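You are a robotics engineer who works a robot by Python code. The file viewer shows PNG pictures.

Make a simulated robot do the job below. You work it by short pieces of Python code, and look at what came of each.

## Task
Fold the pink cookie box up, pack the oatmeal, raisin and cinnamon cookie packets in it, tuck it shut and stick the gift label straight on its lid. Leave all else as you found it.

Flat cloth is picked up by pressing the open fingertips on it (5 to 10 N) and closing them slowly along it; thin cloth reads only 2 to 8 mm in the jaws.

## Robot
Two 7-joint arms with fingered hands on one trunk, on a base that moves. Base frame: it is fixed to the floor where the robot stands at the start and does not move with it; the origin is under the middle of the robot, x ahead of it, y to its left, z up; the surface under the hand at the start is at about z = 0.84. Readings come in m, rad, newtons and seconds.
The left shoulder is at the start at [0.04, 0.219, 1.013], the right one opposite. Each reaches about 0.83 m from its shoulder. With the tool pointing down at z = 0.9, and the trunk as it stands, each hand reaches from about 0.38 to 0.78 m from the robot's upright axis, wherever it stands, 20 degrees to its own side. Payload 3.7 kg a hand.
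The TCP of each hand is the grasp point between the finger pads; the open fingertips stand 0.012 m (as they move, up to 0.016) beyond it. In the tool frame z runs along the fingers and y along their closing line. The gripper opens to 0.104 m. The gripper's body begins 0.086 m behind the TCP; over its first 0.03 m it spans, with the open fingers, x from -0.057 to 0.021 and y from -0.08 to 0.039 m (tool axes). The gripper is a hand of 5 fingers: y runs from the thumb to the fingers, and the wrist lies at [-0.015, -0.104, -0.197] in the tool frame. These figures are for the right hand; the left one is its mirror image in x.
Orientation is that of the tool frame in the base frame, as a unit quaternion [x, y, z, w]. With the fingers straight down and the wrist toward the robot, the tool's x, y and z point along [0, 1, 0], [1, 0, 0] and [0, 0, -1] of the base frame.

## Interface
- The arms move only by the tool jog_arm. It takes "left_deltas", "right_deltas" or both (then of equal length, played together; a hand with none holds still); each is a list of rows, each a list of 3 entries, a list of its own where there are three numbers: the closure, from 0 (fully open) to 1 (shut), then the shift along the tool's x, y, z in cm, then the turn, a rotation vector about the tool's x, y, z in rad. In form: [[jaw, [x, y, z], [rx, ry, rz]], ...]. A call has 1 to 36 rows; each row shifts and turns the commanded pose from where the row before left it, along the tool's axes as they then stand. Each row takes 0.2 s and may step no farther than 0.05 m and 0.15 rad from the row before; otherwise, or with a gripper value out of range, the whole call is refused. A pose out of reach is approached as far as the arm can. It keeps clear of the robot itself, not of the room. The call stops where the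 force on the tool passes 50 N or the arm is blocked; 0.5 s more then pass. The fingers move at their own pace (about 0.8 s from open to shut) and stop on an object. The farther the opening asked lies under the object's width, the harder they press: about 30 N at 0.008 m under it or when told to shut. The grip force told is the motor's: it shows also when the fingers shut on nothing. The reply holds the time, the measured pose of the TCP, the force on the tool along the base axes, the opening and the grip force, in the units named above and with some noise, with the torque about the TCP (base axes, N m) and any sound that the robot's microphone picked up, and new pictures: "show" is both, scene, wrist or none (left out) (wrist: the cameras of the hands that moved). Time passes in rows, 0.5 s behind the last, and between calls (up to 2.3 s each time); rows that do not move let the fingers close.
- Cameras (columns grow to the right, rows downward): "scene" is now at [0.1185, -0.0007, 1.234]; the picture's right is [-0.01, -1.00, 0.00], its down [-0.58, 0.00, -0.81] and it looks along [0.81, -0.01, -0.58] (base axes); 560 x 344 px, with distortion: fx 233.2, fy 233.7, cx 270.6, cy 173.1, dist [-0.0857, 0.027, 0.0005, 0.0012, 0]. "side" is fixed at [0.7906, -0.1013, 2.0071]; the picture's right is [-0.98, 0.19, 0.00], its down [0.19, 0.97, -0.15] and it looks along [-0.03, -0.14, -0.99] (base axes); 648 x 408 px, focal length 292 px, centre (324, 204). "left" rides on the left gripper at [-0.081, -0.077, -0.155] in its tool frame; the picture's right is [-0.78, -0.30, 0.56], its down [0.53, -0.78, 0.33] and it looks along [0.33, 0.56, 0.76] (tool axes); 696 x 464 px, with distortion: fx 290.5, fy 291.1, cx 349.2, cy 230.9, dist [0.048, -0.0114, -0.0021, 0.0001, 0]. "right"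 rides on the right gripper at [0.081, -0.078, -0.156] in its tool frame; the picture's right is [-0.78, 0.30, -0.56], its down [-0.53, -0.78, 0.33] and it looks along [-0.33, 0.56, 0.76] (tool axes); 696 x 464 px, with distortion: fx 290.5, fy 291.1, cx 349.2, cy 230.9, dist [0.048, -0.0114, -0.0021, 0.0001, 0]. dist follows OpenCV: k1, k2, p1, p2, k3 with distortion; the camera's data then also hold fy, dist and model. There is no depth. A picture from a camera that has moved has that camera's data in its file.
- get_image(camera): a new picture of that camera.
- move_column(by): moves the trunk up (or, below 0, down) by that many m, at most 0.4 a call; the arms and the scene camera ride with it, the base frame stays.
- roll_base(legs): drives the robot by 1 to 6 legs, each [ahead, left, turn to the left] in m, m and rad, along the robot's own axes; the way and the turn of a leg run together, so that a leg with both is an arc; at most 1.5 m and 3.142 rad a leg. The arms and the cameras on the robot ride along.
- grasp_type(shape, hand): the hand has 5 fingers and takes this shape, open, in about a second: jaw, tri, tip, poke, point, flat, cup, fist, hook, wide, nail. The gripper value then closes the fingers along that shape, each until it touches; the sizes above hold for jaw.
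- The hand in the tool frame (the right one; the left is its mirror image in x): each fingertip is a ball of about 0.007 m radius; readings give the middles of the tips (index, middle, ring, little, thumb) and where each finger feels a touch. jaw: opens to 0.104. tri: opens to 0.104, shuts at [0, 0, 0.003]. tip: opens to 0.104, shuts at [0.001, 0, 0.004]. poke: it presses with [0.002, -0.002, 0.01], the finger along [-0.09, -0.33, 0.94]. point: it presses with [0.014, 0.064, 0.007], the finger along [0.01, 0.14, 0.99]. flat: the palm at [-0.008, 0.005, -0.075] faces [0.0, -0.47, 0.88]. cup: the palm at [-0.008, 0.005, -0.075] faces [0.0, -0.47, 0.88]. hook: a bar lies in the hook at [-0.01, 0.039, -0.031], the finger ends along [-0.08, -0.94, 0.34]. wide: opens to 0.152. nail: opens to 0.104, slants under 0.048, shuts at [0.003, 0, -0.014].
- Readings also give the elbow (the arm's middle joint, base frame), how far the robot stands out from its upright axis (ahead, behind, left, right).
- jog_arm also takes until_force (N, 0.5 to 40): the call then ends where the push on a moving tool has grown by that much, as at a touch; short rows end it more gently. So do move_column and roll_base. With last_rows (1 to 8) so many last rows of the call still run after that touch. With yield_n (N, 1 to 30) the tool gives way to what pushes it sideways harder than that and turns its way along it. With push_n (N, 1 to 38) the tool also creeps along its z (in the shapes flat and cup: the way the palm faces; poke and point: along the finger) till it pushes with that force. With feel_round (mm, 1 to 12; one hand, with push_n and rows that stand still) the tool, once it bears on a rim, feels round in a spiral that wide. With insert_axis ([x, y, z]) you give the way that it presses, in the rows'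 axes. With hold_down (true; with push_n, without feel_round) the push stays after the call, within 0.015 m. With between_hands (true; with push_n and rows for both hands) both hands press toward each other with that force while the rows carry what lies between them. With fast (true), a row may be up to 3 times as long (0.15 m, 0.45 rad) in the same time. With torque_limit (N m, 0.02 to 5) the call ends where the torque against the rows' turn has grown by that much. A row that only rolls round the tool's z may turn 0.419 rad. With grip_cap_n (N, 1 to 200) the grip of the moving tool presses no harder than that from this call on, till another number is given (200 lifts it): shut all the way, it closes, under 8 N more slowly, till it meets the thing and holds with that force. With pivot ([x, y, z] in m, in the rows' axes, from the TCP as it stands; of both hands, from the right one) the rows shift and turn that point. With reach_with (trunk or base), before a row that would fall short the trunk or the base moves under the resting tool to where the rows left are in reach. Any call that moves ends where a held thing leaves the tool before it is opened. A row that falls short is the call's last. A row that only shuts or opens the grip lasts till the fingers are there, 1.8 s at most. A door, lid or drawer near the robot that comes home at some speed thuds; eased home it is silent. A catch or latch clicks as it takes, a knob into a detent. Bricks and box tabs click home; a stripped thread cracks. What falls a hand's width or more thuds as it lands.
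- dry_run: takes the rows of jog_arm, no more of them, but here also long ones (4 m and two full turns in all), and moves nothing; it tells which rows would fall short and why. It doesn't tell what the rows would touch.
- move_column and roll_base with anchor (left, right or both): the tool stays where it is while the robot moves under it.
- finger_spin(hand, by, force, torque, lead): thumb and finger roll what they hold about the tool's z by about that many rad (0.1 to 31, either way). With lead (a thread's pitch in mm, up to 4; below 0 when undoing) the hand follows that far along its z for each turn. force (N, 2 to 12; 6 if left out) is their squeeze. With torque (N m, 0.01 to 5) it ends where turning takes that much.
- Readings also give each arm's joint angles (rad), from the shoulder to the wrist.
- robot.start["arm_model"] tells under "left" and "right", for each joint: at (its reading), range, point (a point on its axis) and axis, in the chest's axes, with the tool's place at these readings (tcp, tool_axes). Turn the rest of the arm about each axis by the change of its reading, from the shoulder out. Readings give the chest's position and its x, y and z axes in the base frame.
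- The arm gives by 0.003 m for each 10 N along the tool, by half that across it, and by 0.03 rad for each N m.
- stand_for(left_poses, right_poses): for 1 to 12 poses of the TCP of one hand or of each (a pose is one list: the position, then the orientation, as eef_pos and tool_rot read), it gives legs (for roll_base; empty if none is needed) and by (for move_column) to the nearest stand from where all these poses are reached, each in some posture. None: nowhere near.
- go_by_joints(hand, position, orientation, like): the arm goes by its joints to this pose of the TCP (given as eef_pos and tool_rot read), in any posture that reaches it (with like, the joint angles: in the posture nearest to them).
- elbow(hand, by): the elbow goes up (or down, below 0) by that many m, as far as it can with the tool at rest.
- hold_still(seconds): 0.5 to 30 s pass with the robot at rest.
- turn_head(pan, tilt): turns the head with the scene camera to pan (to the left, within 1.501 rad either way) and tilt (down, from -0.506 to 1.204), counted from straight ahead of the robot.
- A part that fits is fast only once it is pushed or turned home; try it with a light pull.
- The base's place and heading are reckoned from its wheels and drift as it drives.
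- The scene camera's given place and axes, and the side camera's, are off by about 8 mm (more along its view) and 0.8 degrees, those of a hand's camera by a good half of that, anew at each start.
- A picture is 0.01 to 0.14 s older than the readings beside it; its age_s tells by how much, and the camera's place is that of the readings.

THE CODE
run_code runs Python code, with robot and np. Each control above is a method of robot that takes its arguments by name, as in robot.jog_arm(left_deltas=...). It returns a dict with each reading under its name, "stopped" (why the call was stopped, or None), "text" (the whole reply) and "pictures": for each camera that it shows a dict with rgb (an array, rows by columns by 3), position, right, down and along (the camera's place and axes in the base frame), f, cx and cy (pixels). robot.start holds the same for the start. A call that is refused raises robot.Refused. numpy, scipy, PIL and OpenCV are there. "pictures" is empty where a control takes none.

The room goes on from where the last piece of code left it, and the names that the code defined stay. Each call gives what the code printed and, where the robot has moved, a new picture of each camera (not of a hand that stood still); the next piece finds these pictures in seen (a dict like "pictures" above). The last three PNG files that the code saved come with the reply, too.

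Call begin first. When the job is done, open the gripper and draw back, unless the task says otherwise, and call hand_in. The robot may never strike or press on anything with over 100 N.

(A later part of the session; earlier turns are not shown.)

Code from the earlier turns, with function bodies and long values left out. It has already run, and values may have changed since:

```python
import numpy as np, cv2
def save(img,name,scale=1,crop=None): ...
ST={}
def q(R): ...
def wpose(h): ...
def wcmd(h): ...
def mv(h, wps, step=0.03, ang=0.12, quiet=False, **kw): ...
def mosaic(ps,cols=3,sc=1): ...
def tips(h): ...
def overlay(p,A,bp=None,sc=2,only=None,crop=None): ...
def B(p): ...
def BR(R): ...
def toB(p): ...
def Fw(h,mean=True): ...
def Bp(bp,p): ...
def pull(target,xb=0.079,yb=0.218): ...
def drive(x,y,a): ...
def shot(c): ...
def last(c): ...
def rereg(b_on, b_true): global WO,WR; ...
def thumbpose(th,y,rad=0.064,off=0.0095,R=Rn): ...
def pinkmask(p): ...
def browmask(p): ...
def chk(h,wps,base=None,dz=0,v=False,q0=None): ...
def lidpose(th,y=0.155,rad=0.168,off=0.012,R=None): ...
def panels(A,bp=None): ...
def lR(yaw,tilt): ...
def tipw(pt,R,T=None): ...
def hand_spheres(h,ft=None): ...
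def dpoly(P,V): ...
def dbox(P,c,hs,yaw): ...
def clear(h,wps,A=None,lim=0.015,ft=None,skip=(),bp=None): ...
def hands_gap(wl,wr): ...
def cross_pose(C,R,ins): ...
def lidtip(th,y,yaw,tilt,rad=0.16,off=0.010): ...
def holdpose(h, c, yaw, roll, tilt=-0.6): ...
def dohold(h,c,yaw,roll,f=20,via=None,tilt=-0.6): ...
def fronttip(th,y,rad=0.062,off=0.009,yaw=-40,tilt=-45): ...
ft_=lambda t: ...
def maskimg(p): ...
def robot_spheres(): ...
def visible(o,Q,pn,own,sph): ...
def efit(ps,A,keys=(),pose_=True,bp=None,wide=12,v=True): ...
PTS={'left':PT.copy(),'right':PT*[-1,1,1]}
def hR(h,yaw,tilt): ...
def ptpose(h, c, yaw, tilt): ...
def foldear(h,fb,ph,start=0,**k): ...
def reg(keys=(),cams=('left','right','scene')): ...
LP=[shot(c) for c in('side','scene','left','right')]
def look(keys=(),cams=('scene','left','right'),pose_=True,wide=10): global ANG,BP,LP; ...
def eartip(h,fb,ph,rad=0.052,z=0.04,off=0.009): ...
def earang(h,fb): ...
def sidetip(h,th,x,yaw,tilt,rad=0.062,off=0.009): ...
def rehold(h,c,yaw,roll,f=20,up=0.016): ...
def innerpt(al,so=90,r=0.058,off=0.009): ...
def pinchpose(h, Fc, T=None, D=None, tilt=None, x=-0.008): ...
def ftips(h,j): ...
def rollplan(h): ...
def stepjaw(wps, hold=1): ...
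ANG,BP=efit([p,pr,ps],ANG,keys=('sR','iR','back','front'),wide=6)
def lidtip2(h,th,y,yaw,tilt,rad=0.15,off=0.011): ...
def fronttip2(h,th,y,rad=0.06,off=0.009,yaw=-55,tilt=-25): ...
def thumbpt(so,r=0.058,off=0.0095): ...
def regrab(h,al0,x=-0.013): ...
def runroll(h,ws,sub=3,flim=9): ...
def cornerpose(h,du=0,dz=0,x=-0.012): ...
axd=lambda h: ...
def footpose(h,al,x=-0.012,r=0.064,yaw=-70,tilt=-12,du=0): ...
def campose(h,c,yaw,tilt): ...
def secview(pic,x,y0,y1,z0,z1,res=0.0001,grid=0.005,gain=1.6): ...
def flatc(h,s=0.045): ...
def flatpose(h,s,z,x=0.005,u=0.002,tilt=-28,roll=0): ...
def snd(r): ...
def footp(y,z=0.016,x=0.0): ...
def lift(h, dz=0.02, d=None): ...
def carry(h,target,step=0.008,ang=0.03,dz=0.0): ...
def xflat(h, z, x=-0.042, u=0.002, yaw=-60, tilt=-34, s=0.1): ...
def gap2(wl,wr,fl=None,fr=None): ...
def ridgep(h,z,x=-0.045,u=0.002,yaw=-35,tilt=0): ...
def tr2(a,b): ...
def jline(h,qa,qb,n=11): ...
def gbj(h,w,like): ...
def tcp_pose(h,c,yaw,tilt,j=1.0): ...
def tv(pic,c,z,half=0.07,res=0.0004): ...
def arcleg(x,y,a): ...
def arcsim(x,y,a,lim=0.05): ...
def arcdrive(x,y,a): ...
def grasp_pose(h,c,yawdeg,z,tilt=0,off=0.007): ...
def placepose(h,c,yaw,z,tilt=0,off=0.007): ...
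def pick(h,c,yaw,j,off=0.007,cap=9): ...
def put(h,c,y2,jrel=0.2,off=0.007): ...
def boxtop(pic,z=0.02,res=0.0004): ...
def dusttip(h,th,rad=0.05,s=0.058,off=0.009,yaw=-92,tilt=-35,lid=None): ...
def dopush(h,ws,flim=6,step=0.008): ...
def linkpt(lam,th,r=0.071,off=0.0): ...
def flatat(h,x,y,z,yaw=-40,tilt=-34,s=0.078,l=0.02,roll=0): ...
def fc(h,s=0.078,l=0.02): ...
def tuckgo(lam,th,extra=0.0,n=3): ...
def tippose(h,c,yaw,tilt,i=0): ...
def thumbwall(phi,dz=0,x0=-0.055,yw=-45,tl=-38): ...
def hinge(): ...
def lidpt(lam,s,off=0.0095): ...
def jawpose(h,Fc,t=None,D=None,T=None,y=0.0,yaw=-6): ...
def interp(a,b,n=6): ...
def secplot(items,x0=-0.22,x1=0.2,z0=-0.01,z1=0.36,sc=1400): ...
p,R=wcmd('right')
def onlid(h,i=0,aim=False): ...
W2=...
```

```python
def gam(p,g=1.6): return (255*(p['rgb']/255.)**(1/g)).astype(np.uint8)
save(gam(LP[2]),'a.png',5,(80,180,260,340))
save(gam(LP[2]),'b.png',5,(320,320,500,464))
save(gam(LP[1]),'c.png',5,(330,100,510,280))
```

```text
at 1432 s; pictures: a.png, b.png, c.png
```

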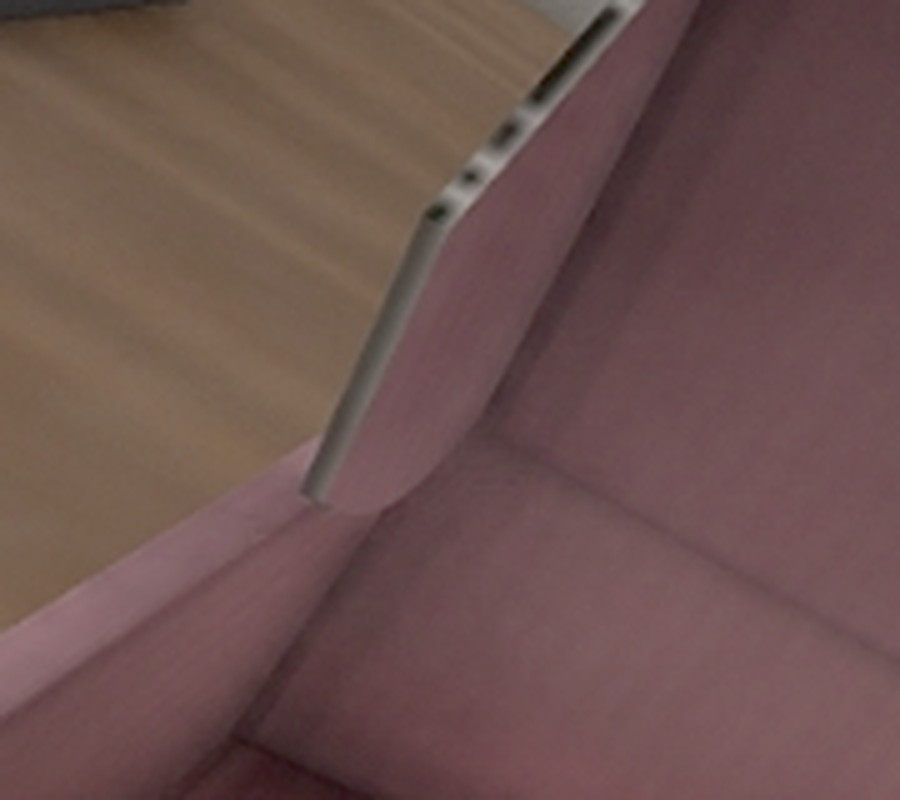

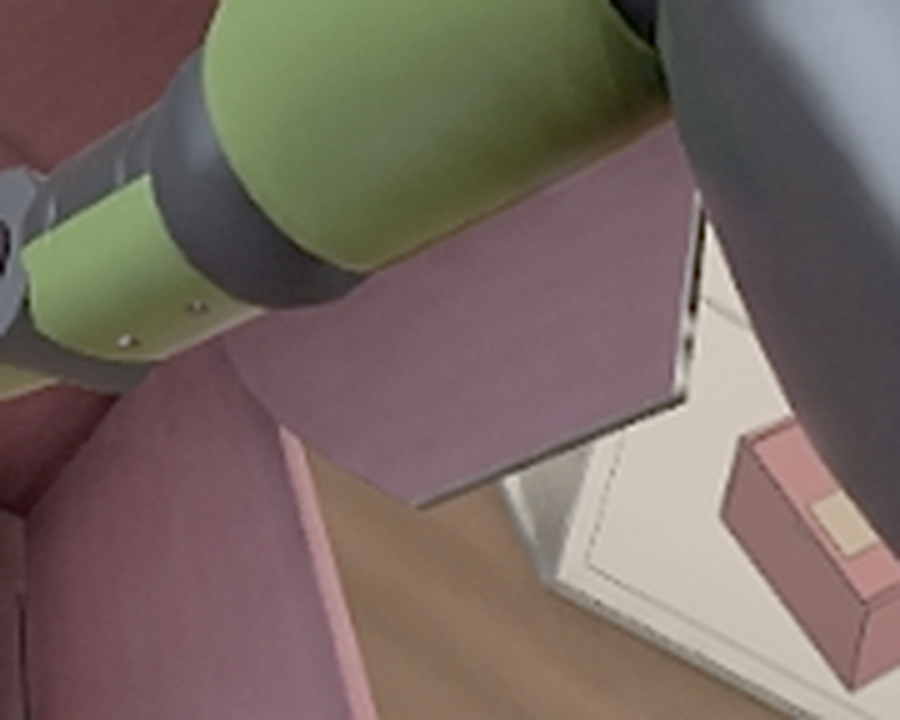

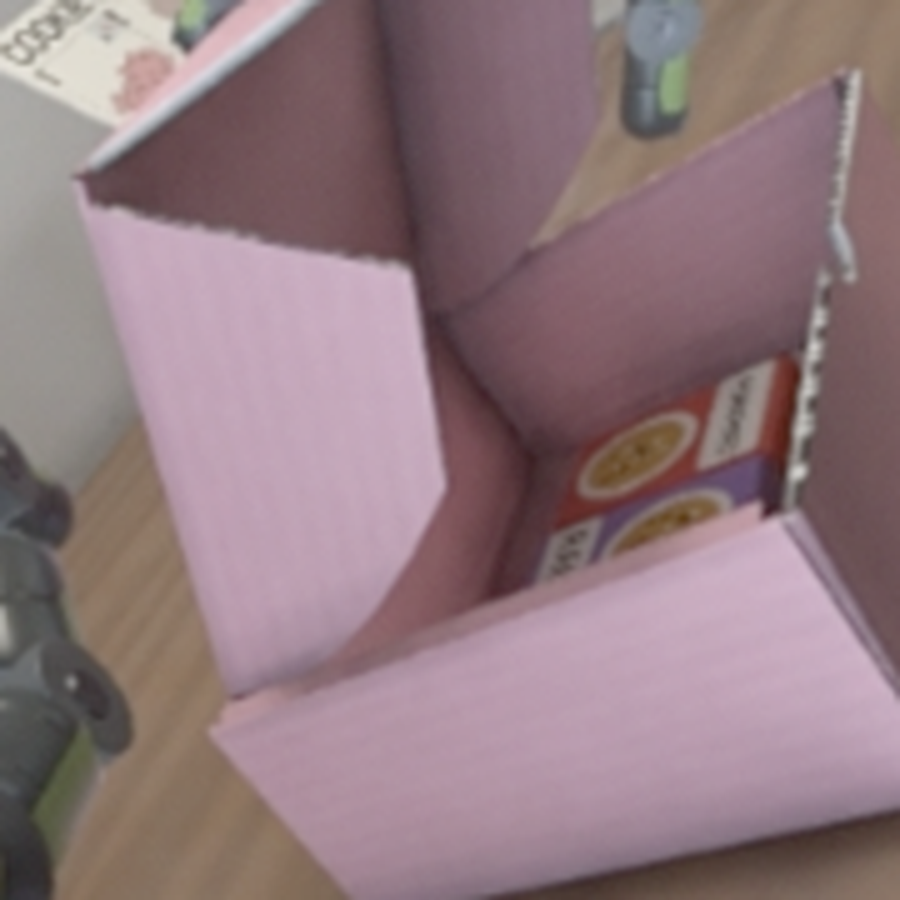

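```python
ANG['tuck']=68; ANG['dL']=93
L3=[(123,.006,.0095,-45),(129,.014,.0095,-43),(135,.022,.0095,-41),(141,.028,.0095,-38.5)]
W3=[jawpose('right',lidpt(l,s,o),t=t,D=0.117) for l,s,o,t in L3]
for w,L in zip(W3,L3):
    A=dict(ANG); A['lid']=L[0]-A['back']; clear('right',[w],A,lim=0.02,ft=ftips('right',0.02))
print(chk('right',W3))
for w in W3:
    r=mv('right',[w,w[:2]+(None,1)],step=0.006,ang=0.04)
    if snd(r): print(snd(r))
    if np.linalg.norm(Fw('right'))>10: break
ANG['lid']=141-ANG['back']
look(keys=('back','lid','tuck','front','dL','dR'),wide=10)
print(onlid('right',0),onlid('right',1))
save(overlay(LP[0],ANG,sc=3,crop=(170,100,400,290)),'a.png')
save(overlay(LP[1],ANG,sc=2,crop=(250,0,600,320)),'b.png')
save(overlay(LP[2],ANG,sc=1.5),'c.png')
```

```text
r clear: lid -3mm index@0, tuck -3mm index@0
r clear: lid -4mm middle@0, tuck -4mm middle@0
r clear: front 18mm thumb@0, lid -2mm middle@0, tuck -2mm middle@0
r clear: front 19mm thumb@0, lid -1mm index@0, tuck 2mm middle@0
0.20(j4) 0.19(j4) 0.19(j4) 0.19(j4)
t=1433.5  r p [ 0.0063 -0.035   0.1669] err [ 0.9 -1.3  2.8] F [0.1 0.3 3.9] gap 0.0958 touch: [[0.006, 0.0518, -0.003], -, -, -, -]
t=1434.8  r p [-0.0041 -0.0359  0.1557] err [-0.5 -1.5  4.2] F [-2.3  0.3  4.8] gap 0.0969 touch: [[0.0073, 0.0471, -0.0087], -, -, -, -]
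t=1435.8  r p [-0.0076 -0.0356  0.1387] err [ 2.7 -0.6 -0.1] F [ 1.2 -1.8  1.7] gap 0.0977 touch: [[0.0076, 0.0427, -0.019], -, -, -, -]
t=1437.1  r p [-0.0158 -0.0358  0.1287] err [ 0.9 -0.3  0.8] F [-0.2 -0.1  1.1] gap 0.0977 touch: [[0.0082, 0.0419, -0.0224], -, -, -, -]
efit [ 0.0431 -0.03    5.036 ] {'back': '90.0±0.2', 'lid': '50.9±0.2', 'tuck': '67.0±0.4', 'front': '90.3±0.2', 'dL': '94.8±0.6', 'dR': '94.6±3.8'} n 1072 med 0.34
[0.0266 0.0086 0.0104] [ 0.029   0.0103 -0.0058]
at 1437 s; pictures: scene, right, side, a.png, b.png, c.png
```

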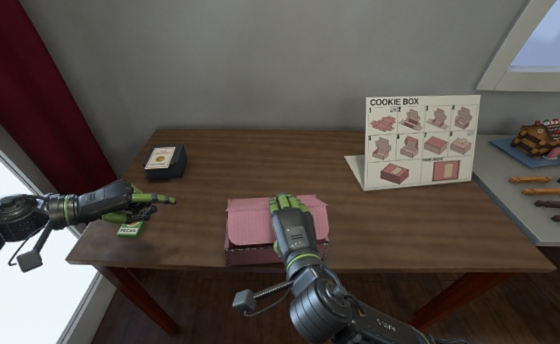

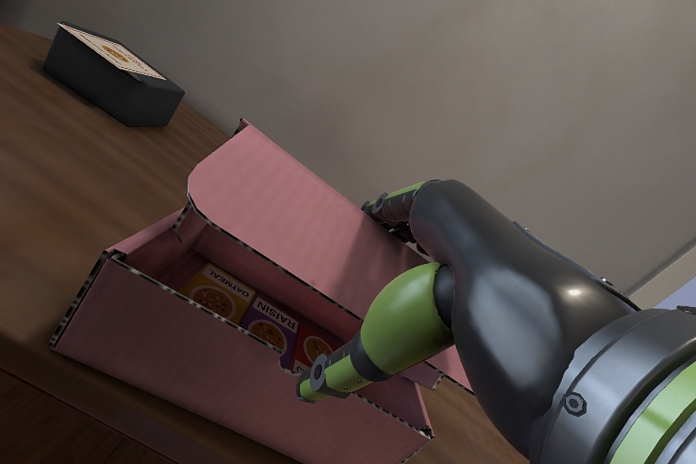

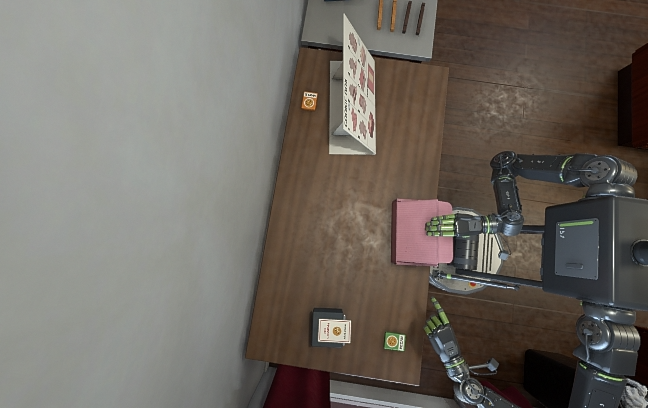

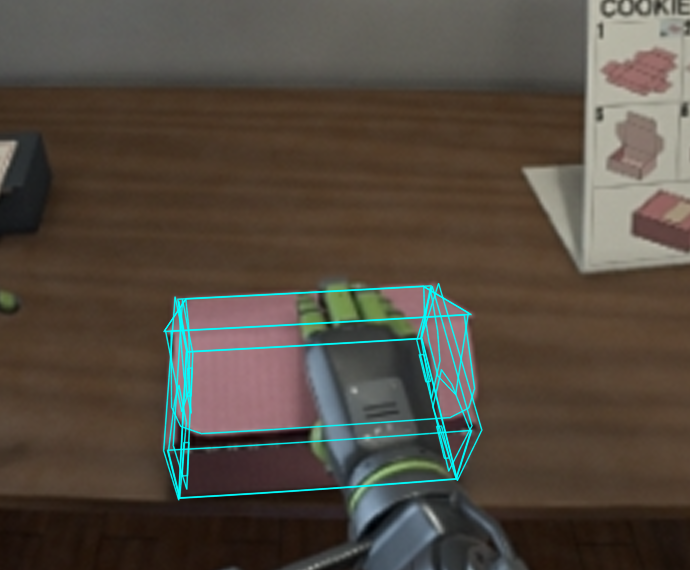

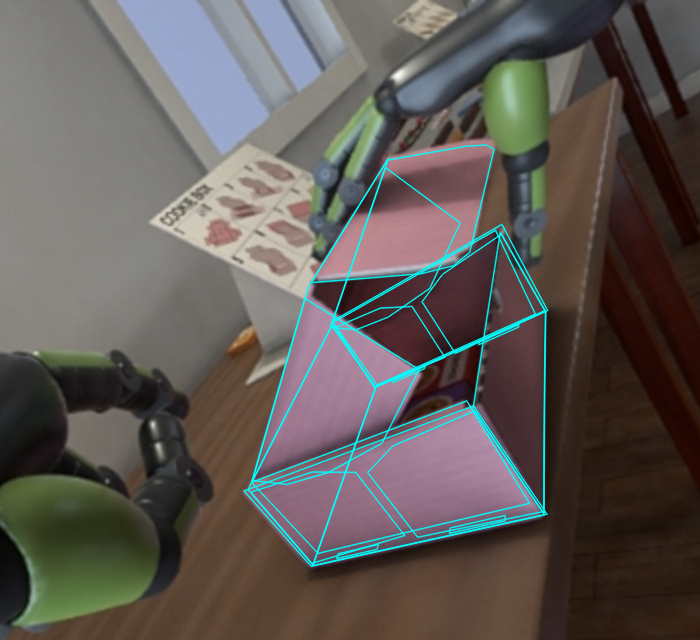

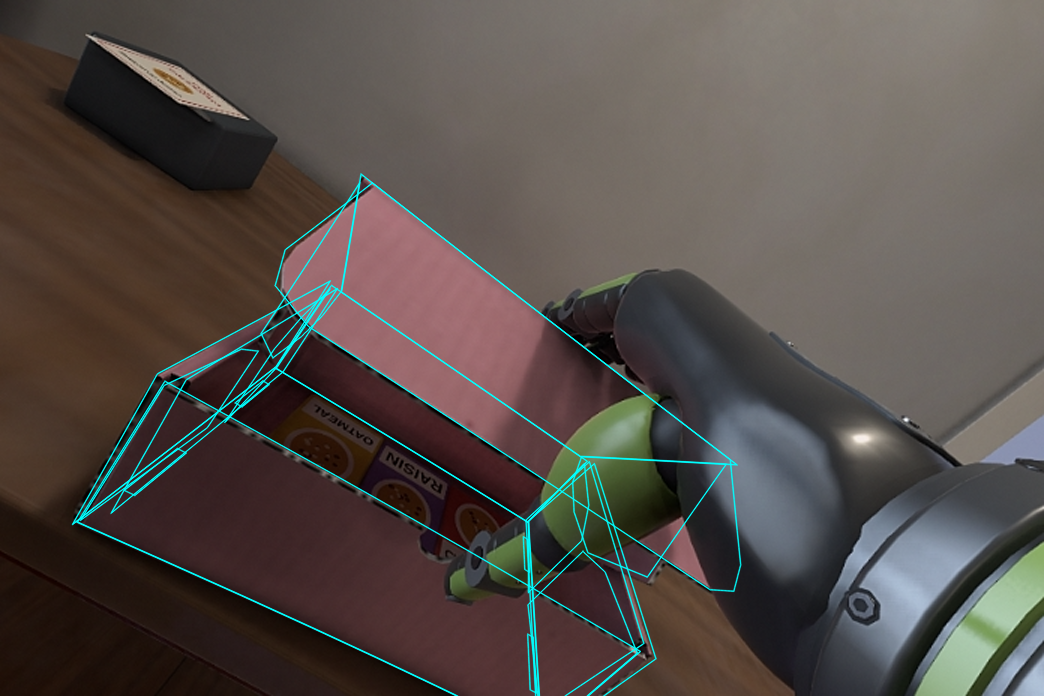

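```python
ANG['front']=89; ANG['dR']=91
pl,Rl=wcmd('left'); print(pl, PTS)
for yaw,tilt in [(-60,-20),(-70,-20),(-80,-20),(-70,-30),(-80,-30),(-90,-20),(-75,-10)]:
    w=ptpose('left',(0.086,0.015,0.06),yaw,tilt)
    print(yaw,tilt,np.round(w[0],3),chk('left',[(pl,Rl),w]),gap2(w,wcmd('right')),end=' ')
    clear('left',[w],lim=0.03)
```

```text
[-0.0096  0.2405  0.1489] {'left': array([-0.0137,  0.0619, -0.0006]), 'right': array([0.0135, 0.0619, 0.0005])}
-60 -20 [0.105 0.048 0.038] 0.63(j4) 0.36(j7) 81mm palm/index l clear: back -2mm index@0, lid -11mm thumb@0, tuck 12mm cam@0, eBL 3mm thumb@0, dL -13mm thumb@0, sL 2mm thumb@0, iL -3mm thumb@0
-70 -20 [0.115 0.051 0.038] 0.63(j4) 0.67(j7) 91mm palm/index l clear: back -2mm thumb@0, lid -11mm thumb@0, eBL -2mm thumb@0, dL -12mm thumb@0, sL -2mm thumb@0, iL -6mm thumb@0
-80 -20 [0.126 0.052 0.038] 0.63(j4) 0.98(j7) 99mm index/index l clear: back -10mm thumb@0, lid -11mm thumb@0, eBL -5mm thumb@0, dL -12mm thumb@0, sL -4mm thumb@0, iL -9mm thumb@0
-70 -30 [0.117 0.047 0.029] 0.63(j4) 1.03(j7) 97mm index/index l clear: back -8mm middle@0, lid -4mm middle@0, eBL -14mm thumb@0, dL -8mm thumb@0, sL -12mm thumb@0, iL -11mm thumb@0
-80 -30 [0.127 0.048 0.029] 0.63(j4) 0.97(j2) 103mm index/index l clear: back -11mm thumb@0, lid -3mm thumb@0, eBL -12mm thumb@0, dL -3mm thumb@0, sL -15mm thumb@0, iL -11mm thumb@0
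-90 -20 [0.136 0.051 0.038] 0.63(j4) 0.87(j2) 103mm index/index l clear: back -3mm thumb@0, lid -1mm thumb@0, eBL 3mm thumb@0, dL 2mm thumb@0, sL 3mm thumb@0, iL 4mm thumb@0
-75 -10 [0.119 0.054 0.049] 0.63(j4) 0.60(j7) 89mm palm/index l clear: back -5mm thumb@0, lid -9mm thumb@0, eBL 11mm thumb@0, dL -4mm thumb@0, sL 9mm thumb@0, iL 4mm thumb@0
at 1437 s; pictures: none, as the robot has not moved
```

```python
for yaw,tilt in [(-95,-20),(-100,-20),(-105,-20),(-100,-10),(-100,-30),(-110,-20),(-90,0),(-100,0)]:
  for z in (0.064,):
    w=ptpose('left',(0.087,0.012,z),yaw,tilt)
    print(yaw,tilt,np.round(w[0],3),chk('left',[(pl,Rl),w]),gap2(w,wcmd('right')),end=' ')
    clear('left',[w],lim=0.025)
print(ST['left_fingertips'])
```

```text
-95 -20 [0.142 0.048 0.042] 0.63(j4) 0.75(j4) 103mm index/index l clear: back 1mm index@0, lid 1mm thumb@0, eBL 13mm thumb@0, dL 12mm thumb@0, sL 13mm thumb@0, iL 13mm thumb@0
-100 -20 [0.147 0.046 0.042] 0.63(j4) 0.53(j4) 104mm index/index l clear: back 1mm index@0, lid 3mm index@0, eBL 21mm thumb@0, dL 20mm thumb@0, sL 20mm thumb@0, iL 22mm thumb@0
-105 -20 [0.152 0.044 0.042] 0.63(j4) X0.004/0.03(j4) 105mm index/index l clear: back 1mm index@0, lid 4mm index@0
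-100 -10 [0.148 0.049 0.053] 0.63(j4) 0.67(j4) 101mm index/index l clear: back 1mm index@0, lid 3mm index@0
-100 -30 [0.147 0.041 0.033] 0.63(j4) 0.10(j4) 108mm index/index l clear: back 1mm index@0, lid 4mm index@0, eBL 20mm thumb@0, dL 22mm thumb@0, sL 19mm thumb@0, iL 22mm thumb@0
-110 -20 [0.157 0.042 0.042] 0.63(j4) X0.020/0.03(j4) 106mm index/index l clear: back 1mm index@0, lid 4mm index@0
-90 0 [0.137 0.052 0.063] 0.63(j4) 0.82(j2) 93mm palm/index l clear: back 1mm index@0, lid 2mm index@0
-100 0 [0.148 0.05  0.063] 0.63(j4) 0.70(j2) 97mm index/index l clear: back 1mm index@0, lid 2mm index@0
[[-0.0145, 0.0613, -0.0001], [0.0093, -0.0071, -0.0583], [0.0249, -0.0092, -0.0629], [0.0369, -0.0097, -0.0657], [-0.0173, 0.0297, -0.0275]]
at 1437 s; pictures: none, as the robot has not moved
```

```python
wb=ptpose('left',(0.0885,0.012,0.062),-96,-8)
wa=(wb[0]+B((0.02,0,0))-B((0,0,0))+[0,0,0.07],wb[1])
wm=(np.array([0.09,0.22,0.17]),BR(hR('left',-78,-20)))
path=interp((pl,Rl),wm,5)+interp(wm,wa,5)[1:]+interp(wa,wb,4)[1:]
print(chk('left',path,v=True)); clear('left',path,lim=0.04)
print([gap2(w,wcmd('right')) for w in path[::2]])
```

```text
[ 0.27  1.45 -0.52  1.88 -0.44  0.66  1.64] elbow [-0.37  0.51  0.31] wrist [-0.1   0.42  0.25]
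[ 0.63  1.35 -0.76  1.79 -0.67  0.78  1.86] elbow [-0.34  0.5   0.29] wrist [-0.06  0.41  0.27]
[ 0.93  1.26 -0.99  1.68 -0.77  0.88  1.95] elbow [-0.3   0.49  0.29] wrist [-0.02  0.4   0.29]
[ 1.16  1.16 -1.18  1.55 -0.8   0.97  1.97] elbow [-0.26  0.48  0.3 ] wrist [0.02 0.39 0.3 ]
[ 1.32  1.05 -1.31  1.4  -0.82  1.07  1.97] elbow [-0.23  0.46  0.31] wrist [0.06 0.38 0.32]
[ 1.39  0.9  -1.39  1.31 -0.85  1.08  1.96] elbow [-0.19  0.43  0.32] wrist [0.09 0.33 0.32]
[ 1.42  0.74 -1.43  1.19 -0.89  1.12  1.95] elbow [-0.15  0.39  0.32] wrist [0.12 0.29 0.31]
[ 1.43  0.56 -1.45  1.01 -0.92  1.18  1.91] elbow [-0.12  0.34  0.32] wrist [0.15 0.24 0.31]
[ 1.44  0.34 -1.44  0.75 -0.96  1.28  1.83] elbow [-0.09  0.28  0.32] wrist [0.18 0.18 0.3 ]
[ 1.39  0.36 -1.43  0.79 -0.99  1.24  1.83] elbow [-0.1   0.29  0.3 ] wrist [0.18 0.18 0.28]
[ 1.34  0.37 -1.42  0.82 -1.01  1.21  1.82] elbow [-0.1   0.29  0.29] wrist [0.17 0.18 0.26]
[ 1.3   0.38 -1.41  0.84 -1.04  1.17  1.8 ] elbow [-0.11  0.29  0.27] wrist [0.16 0.18 0.23]
0.63(j4) 0.73(j4) 0.84(j4) 0.97(j4) 0.93(j6) 0.92(j6) 0.89(j6) 0.83(j6) 0.71(j4) 0.76(j4) 0.77(j2) 0.78(j2)
l clear: back 3mm index@11, lid 4mm index@11, eBL 26mm thumb@11, dL 22mm thumb@11, sL 24mm thumb@11, iL 23mm thumb@11
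['197mm index/index', '183mm index/index', '180mm index/index', '118mm index/index', '107mm index/middle', '99mm index/middle']
at 1437 s; pictures: none, as the robot has not moved
```

```python
r=mv('left',[wm,wa],step=0.025,ang=0.1)
r=mv('left',[wb],step=0.008,until_force=3)
print(Fw('left'),Fw('right'), toB(tips('left')[0]))
look(keys=('back','lid','tuck','front'),wide=6)
print(onlid('right',0),onlid('right',1), toB(tips('left')[0]))
save(overlay(LP[0],ANG,sc=3,crop=(170,100,400,290)),'a.png')
save(overlay(LP[1],ANG,sc=1.5),'b.png')
save(overlay(LP[2],ANG,sc=1.5),'c.png')
```

```text
t=1440.4  l p [0.1648 0.052  0.1266] err [-0.  -0.5  3.8] F [0.2 0.7 0.1] gap 0.0000
t=1443.8  l p [0.145  0.0504 0.0538] err [ 0.1 -0.2  1. ] F [0.6 0.4 0.7] gap 0.0000
[0.5949 0.4196 0.7   ] [1.0715 0.2683 0.7   ] [0.0879 0.0123 0.0622]
efit [ 0.0407 -0.0295  5.8364] {'back': '89.0±0.1', 'lid': '53.4±0.2', 'tuck': '67.9±0.6', 'front': '90.3±0.2'} n 823 med 0.22
[0.0279 0.0052 0.0062] [ 0.0309  0.0139 -0.0094] [0.0904 0.0103 0.0622]
at 1445 s; pictures: scene, left, side, a.png, b.png, c.png
```

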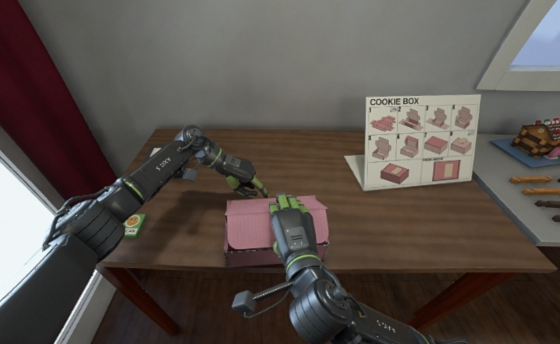

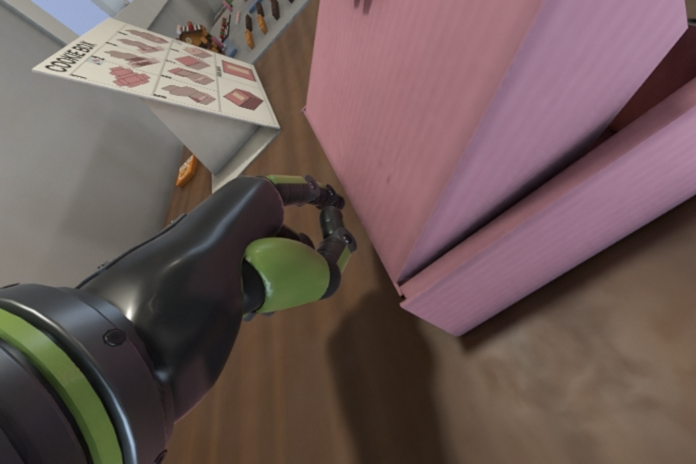

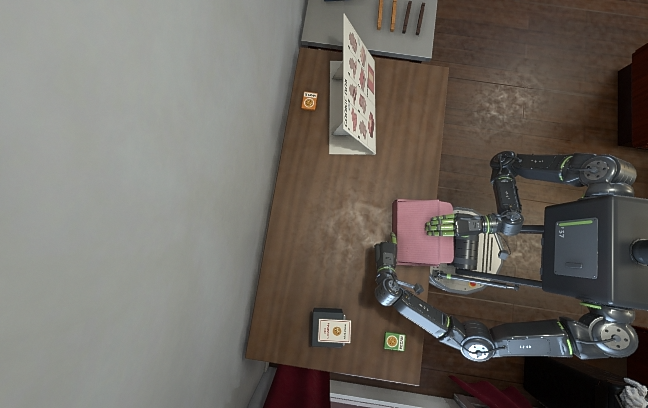

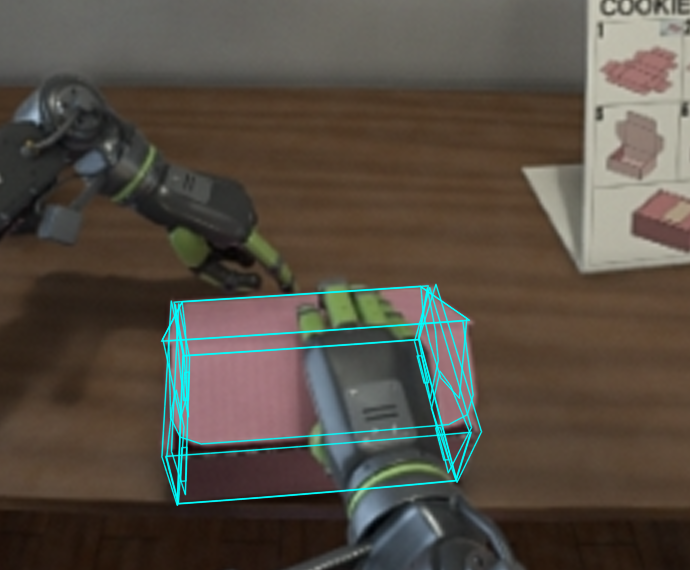

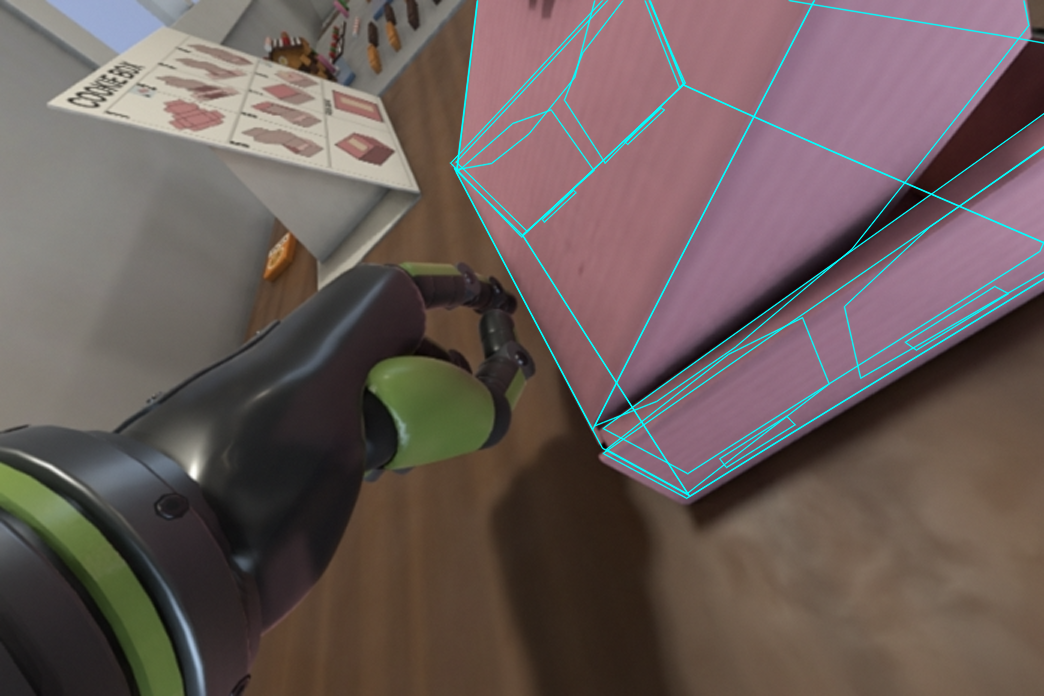

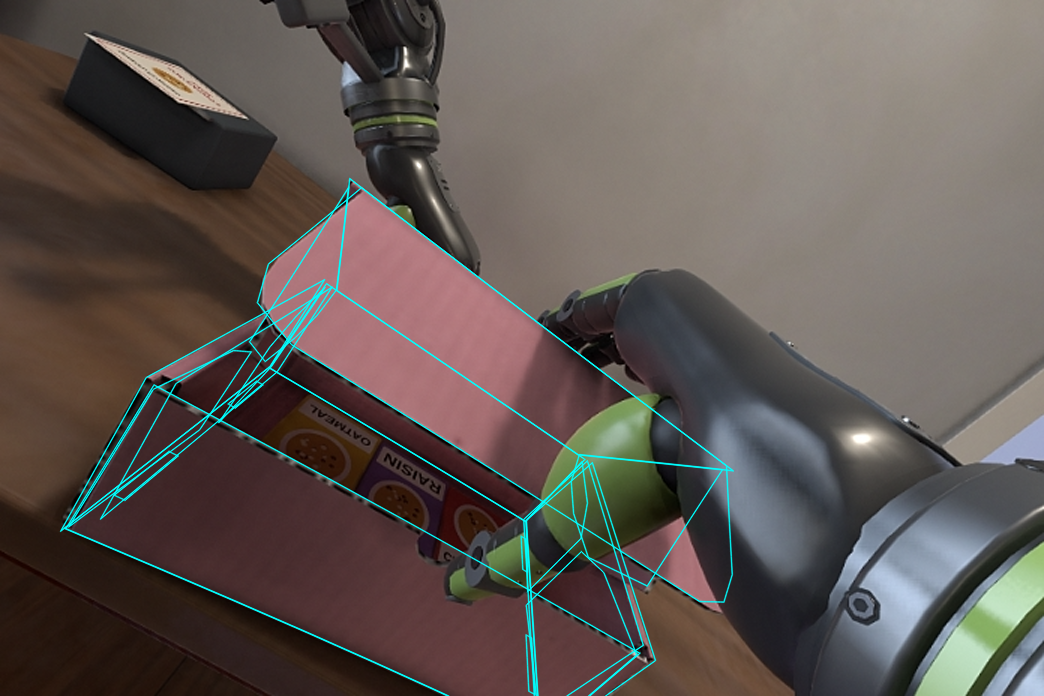

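```python
ANG['front']=89
print([np.round(toB(t),4) for t in tips('right')])
def tk(lam,th,r,s,ot=0.0095,of=0.0095,y=0.0): return jawpose('right',lidpt(lam,s,of),T=linkpt(lam,th,r,ot),y=y)
def tinfo(w):
    z=BR(np.eye(3)).T@w[1][:,2]; return 'tilt %.0f jaw %.2f'%(-np.degrees(np.arctan2(z[0],-z[2])),w[2])
S=[(146,68,0.066,0.03,0.016),(146,68,0.056,0.03,0.0095),(147,85,0.052,0.03,0.0095),(148,100,0.048,0.03,0.0095),(154,103,0.048,0.03,0.0095),(159,101,0.048,0.03,0.0095)]
ims=[]; WS=[]
for lam,th,r_,s,ot in S:
    w=tk(lam,th,r_,s,ot); WS.append(w); A=dict(ANG); A['lid']=lam-A['back']; A['tuck']=th
    print(tinfo(w),np.round(linkpt(lam,th),4),end=' '); clear('right',[w],A,lim=0.01,ft=ftips('right',w[2]))
    ims.append(secplot([('right',w,A,ftips('right',w[2]))],x0=-0.16,x1=0.1,z1=0.28,sc=1600))
print(chk('right',WS))
save(mosaic(ims,3),'a.png')
```

```text
[array([-0.0146,  0.0062,  0.1556]), array([-0.0069, -0.0094,  0.1607]), array([-0.0087, -0.0266,  0.165 ]), array([-0.0206, -0.0441,  0.1768]), array([-0.101 , -0.0072,  0.0896])]
tilt -9 jaw 0.23 [-0.1042  0.1213] r clear: lid -1mm index@0, tuck 7mm thumb@0
tilt -10 jaw 0.34 [-0.1042  0.1213] r clear: lid -1mm index@0, tuck 1mm thumb@0
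tilt -21 jaw 0.43 [-0.0904  0.1029] r clear: lid -1mm index@0, tuck 1mm thumb@0
tilt -30 jaw 0.51 [-0.0747  0.0909] r clear: lid -1mm index@0, tuck 1mm thumb@0
tilt -38 jaw 0.52 [-0.0716  0.0739] r clear: lid -1mm index@0, tuck 1mm thumb@0
tilt -42 jaw 0.51 [-0.0731  0.0613] r clear: front -1mm thumb@0, lid -1mm index@0, tuck 2mm thumb@0
0.23(j6) 0.28(j4) 0.21(j4) 0.19(j4) 0.20(j4) 0.22(j4)
at 1445 s; pictures: a.png
```

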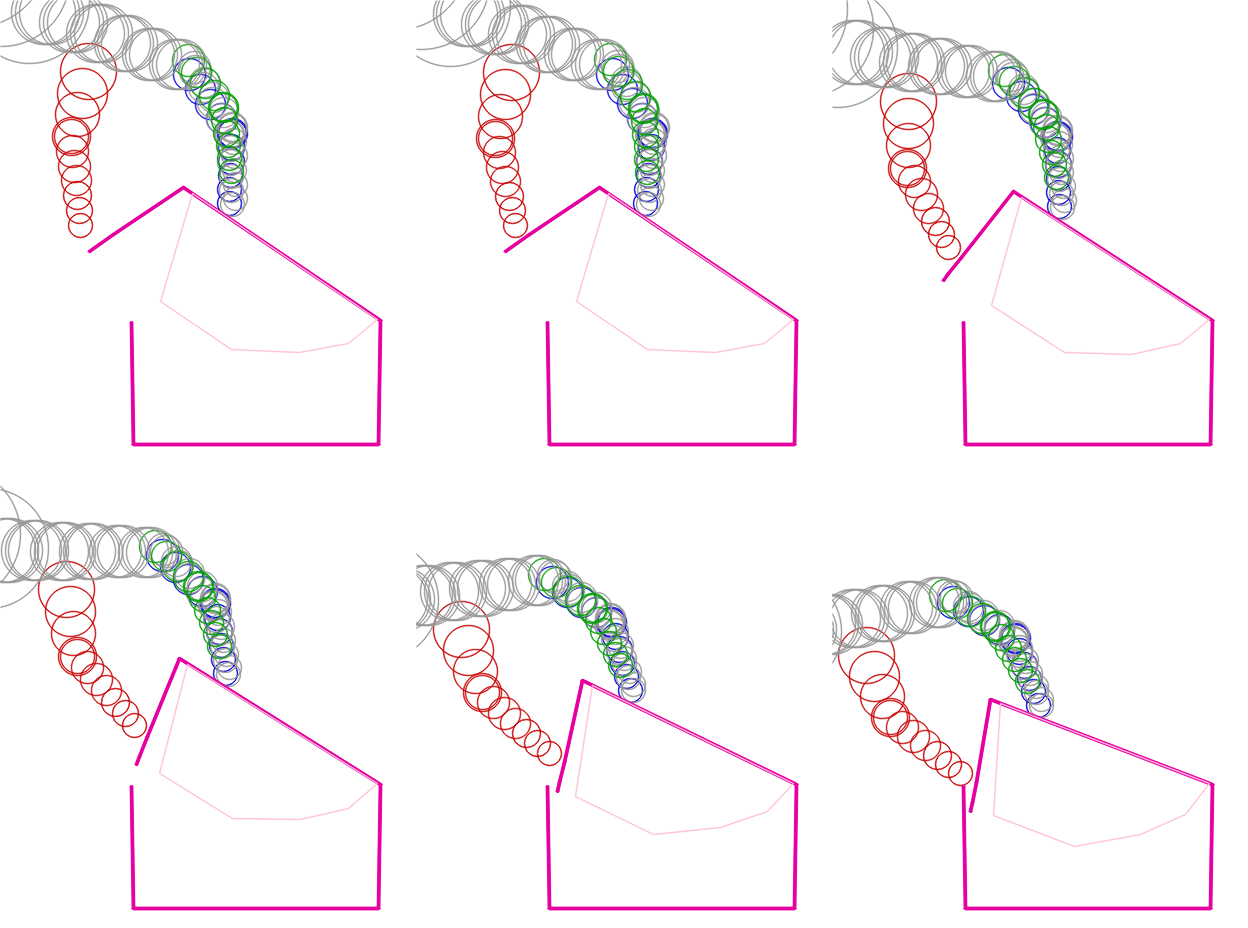

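```python
wb=ptpose('left',(0.0875,0.004,0.060),-96,-8)
r=mv('left',[wb],step=0.004)
Wr=[jawpose('right',lidpt(l,0.029,0.0095),t=t,D=0.117) for l,t in [(142.5,-30),(143,-20),(144,-11)]]
print(chk('right',Wr+WS))
r=mv('right',Wr,step=0.008,ang=0.06)
w=tk(144,68,0.06,0.03,0.013)
r=mv('right',[w+(3,),w[:2]+(None,2)],step=0.008,ang=0.06)
ANG['lid']=144-ANG['back']
look(keys=('back','lid','tuck','front'),wide=8)
print([np.round(toB(t),4) for t in tips('right')], toB(tips('left')[0]))
save(overlay(LP[0],ANG,sc=3,crop=(170,100,400,290)),'a.png')
save(overlay(LP[2],ANG,sc=1.5),'c.png')
```

```text
t=1448.2  l p [0.1418 0.0447 0.0525] err [0.6 0.1 1.7] F [0.3 0.3 0.9] gap 0.0000
0.15(j4) 0.17(j4) 0.06(j6) 0.24(j6) 0.28(j4) 0.21(j4) 0.19(j4) 0.20(j4) 0.22(j4)
t=1451.3  r p [-0.0296 -0.0379  0.1499] err [ 0.8 -1.1  1.2] F [1.  0.1 1.4] gap 0.0962 touch: [[0.0058, 0.0452, 0.0094], -, -, -, -]
t=1452.9  r p [-0.0149 -0.0381  0.1551] err [ 0.9 -2.8  1.2] F [-0.8  0.1  2.4] Fm [-0.9  0.5  2.7] gap 0.0909 grip 8.9 touch: [[0.0063, 0.0492, 0.0075], -, -, -, [0.0, -0.0442, 0.0019]]
efit [ 0.0351 -0.0259  6.6335] {'back': '89.0±0.1', 'lid': '50.5±0.2', 'tuck': '56.8±2.3', 'front': '91.9±0.3'} n 575 med 0.25
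[array([0.0001, 0.0044, 0.1581]), array([ 0.0034, -0.0121,  0.1583]), array([ 0.0002, -0.0284,  0.1616]), array([-0.0004, -0.0439,  0.1776]), array([-0.1001, -0.0097,  0.1444])] [ 0.0923 -0.0001  0.0608]
at 1453 s; pictures: scene, right, left, side, a.png, c.png
```

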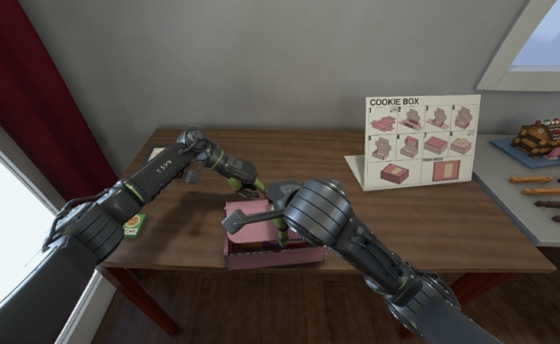

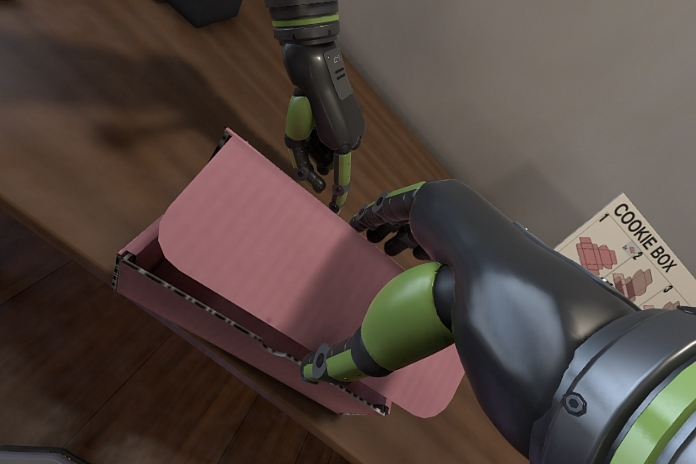

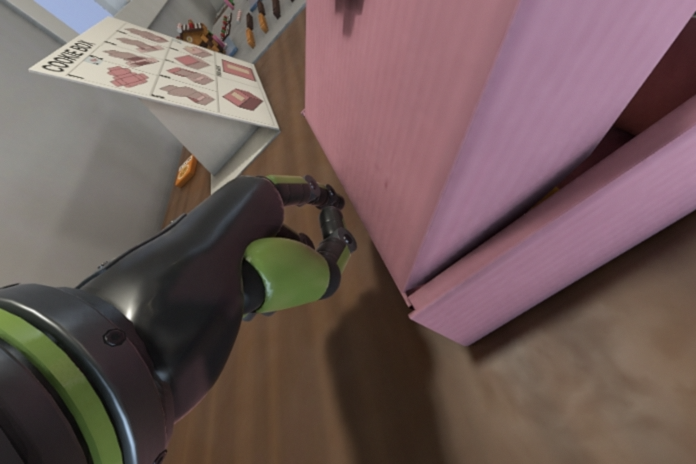

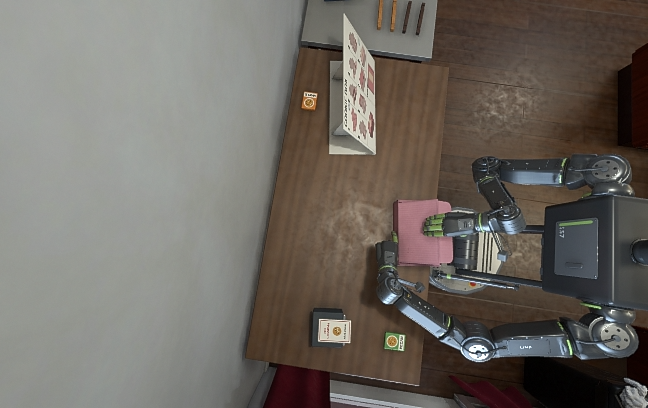

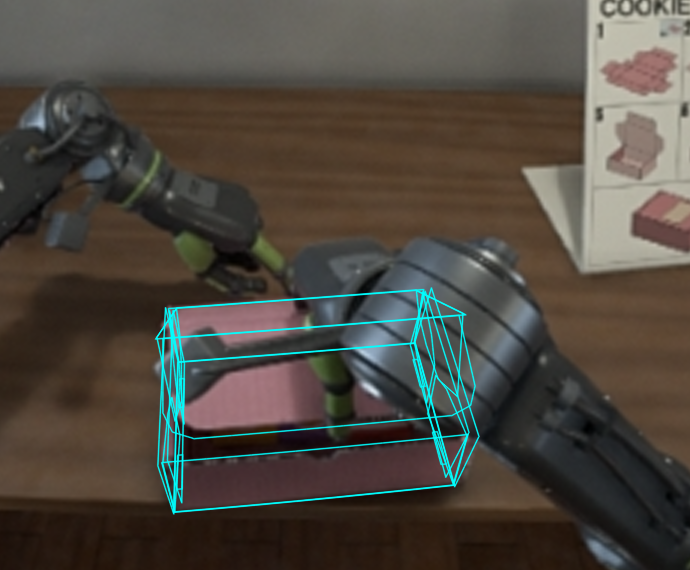

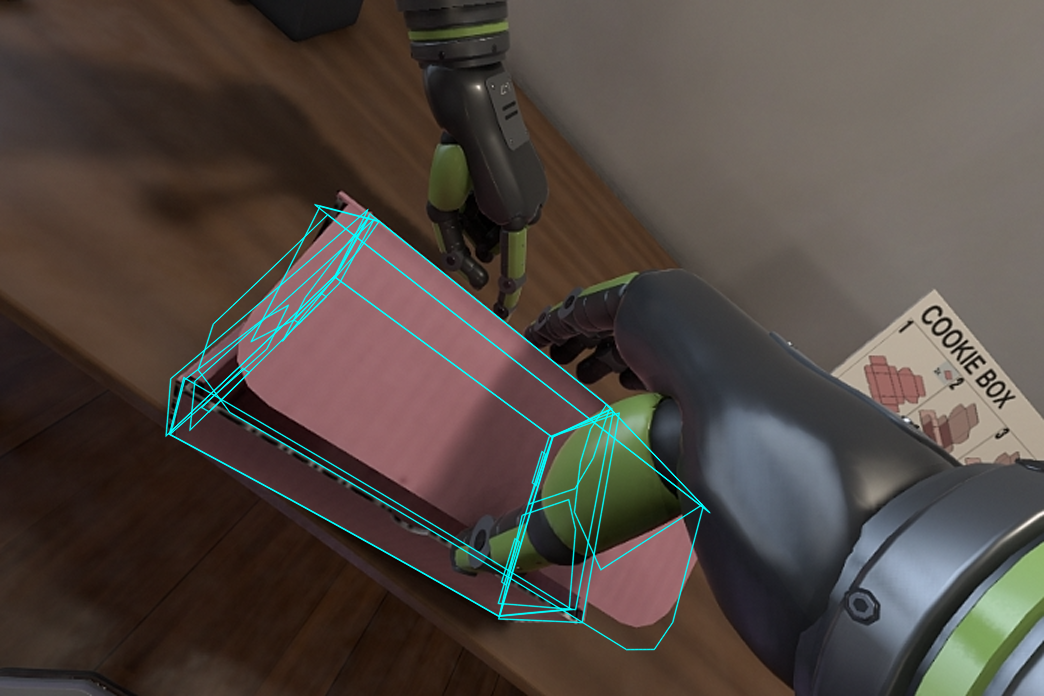

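```python
for l0 in (134,137):
    A=dict(ANG); A['lid']=l0-89; A['tuck']=68; A['front']=89
    A2,bp2=efit(LP,A,keys=('back','lid','tuck','front'),pose_=True,wide=10)
ANG,BP=A2,bp2
print([np.round(toB(t),4) for t in tips('right')], toB(tips('left')[0]), onlid('right',0), linkpt(ANG['back']+ANG['lid'],ANG['tuck']))
save(overlay(LP[0],ANG,sc=3,crop=(170,100,400,290)),'a.png')
save(overlay(LP[1],ANG,sc=1.5),'b.png')
save(overlay(LP[2],ANG,sc=1.5),'c.png')
```

```text
efit [ 0.0351 -0.0263  6.6398] {'back': '89.2±0.1', 'lid': '46.4±0.2', 'tuck': '68.4±19.8', 'front': '89.5±0.2'} n 622 med 0.32
efit [ 0.0351 -0.0263  6.6426] {'back': '89.2±0.1', 'lid': '46.4±0.2', 'tuck': '68.4±19.7', 'front': '89.5±0.2'} n 622 med 0.32
[array([0.0001, 0.0048, 0.1581]), array([ 0.0034, -0.0118,  0.1583]), array([ 0.0003, -0.028 ,  0.1616]), array([-0.0004, -0.0435,  0.1776]), array([-0.1   , -0.0093,  0.1444])] [0.0923 0.0003 0.0608] [0.0371 0.003  0.0048] [-0.0934  0.1531]
at 1453 s; pictures: a.png, b.png, c.png
```

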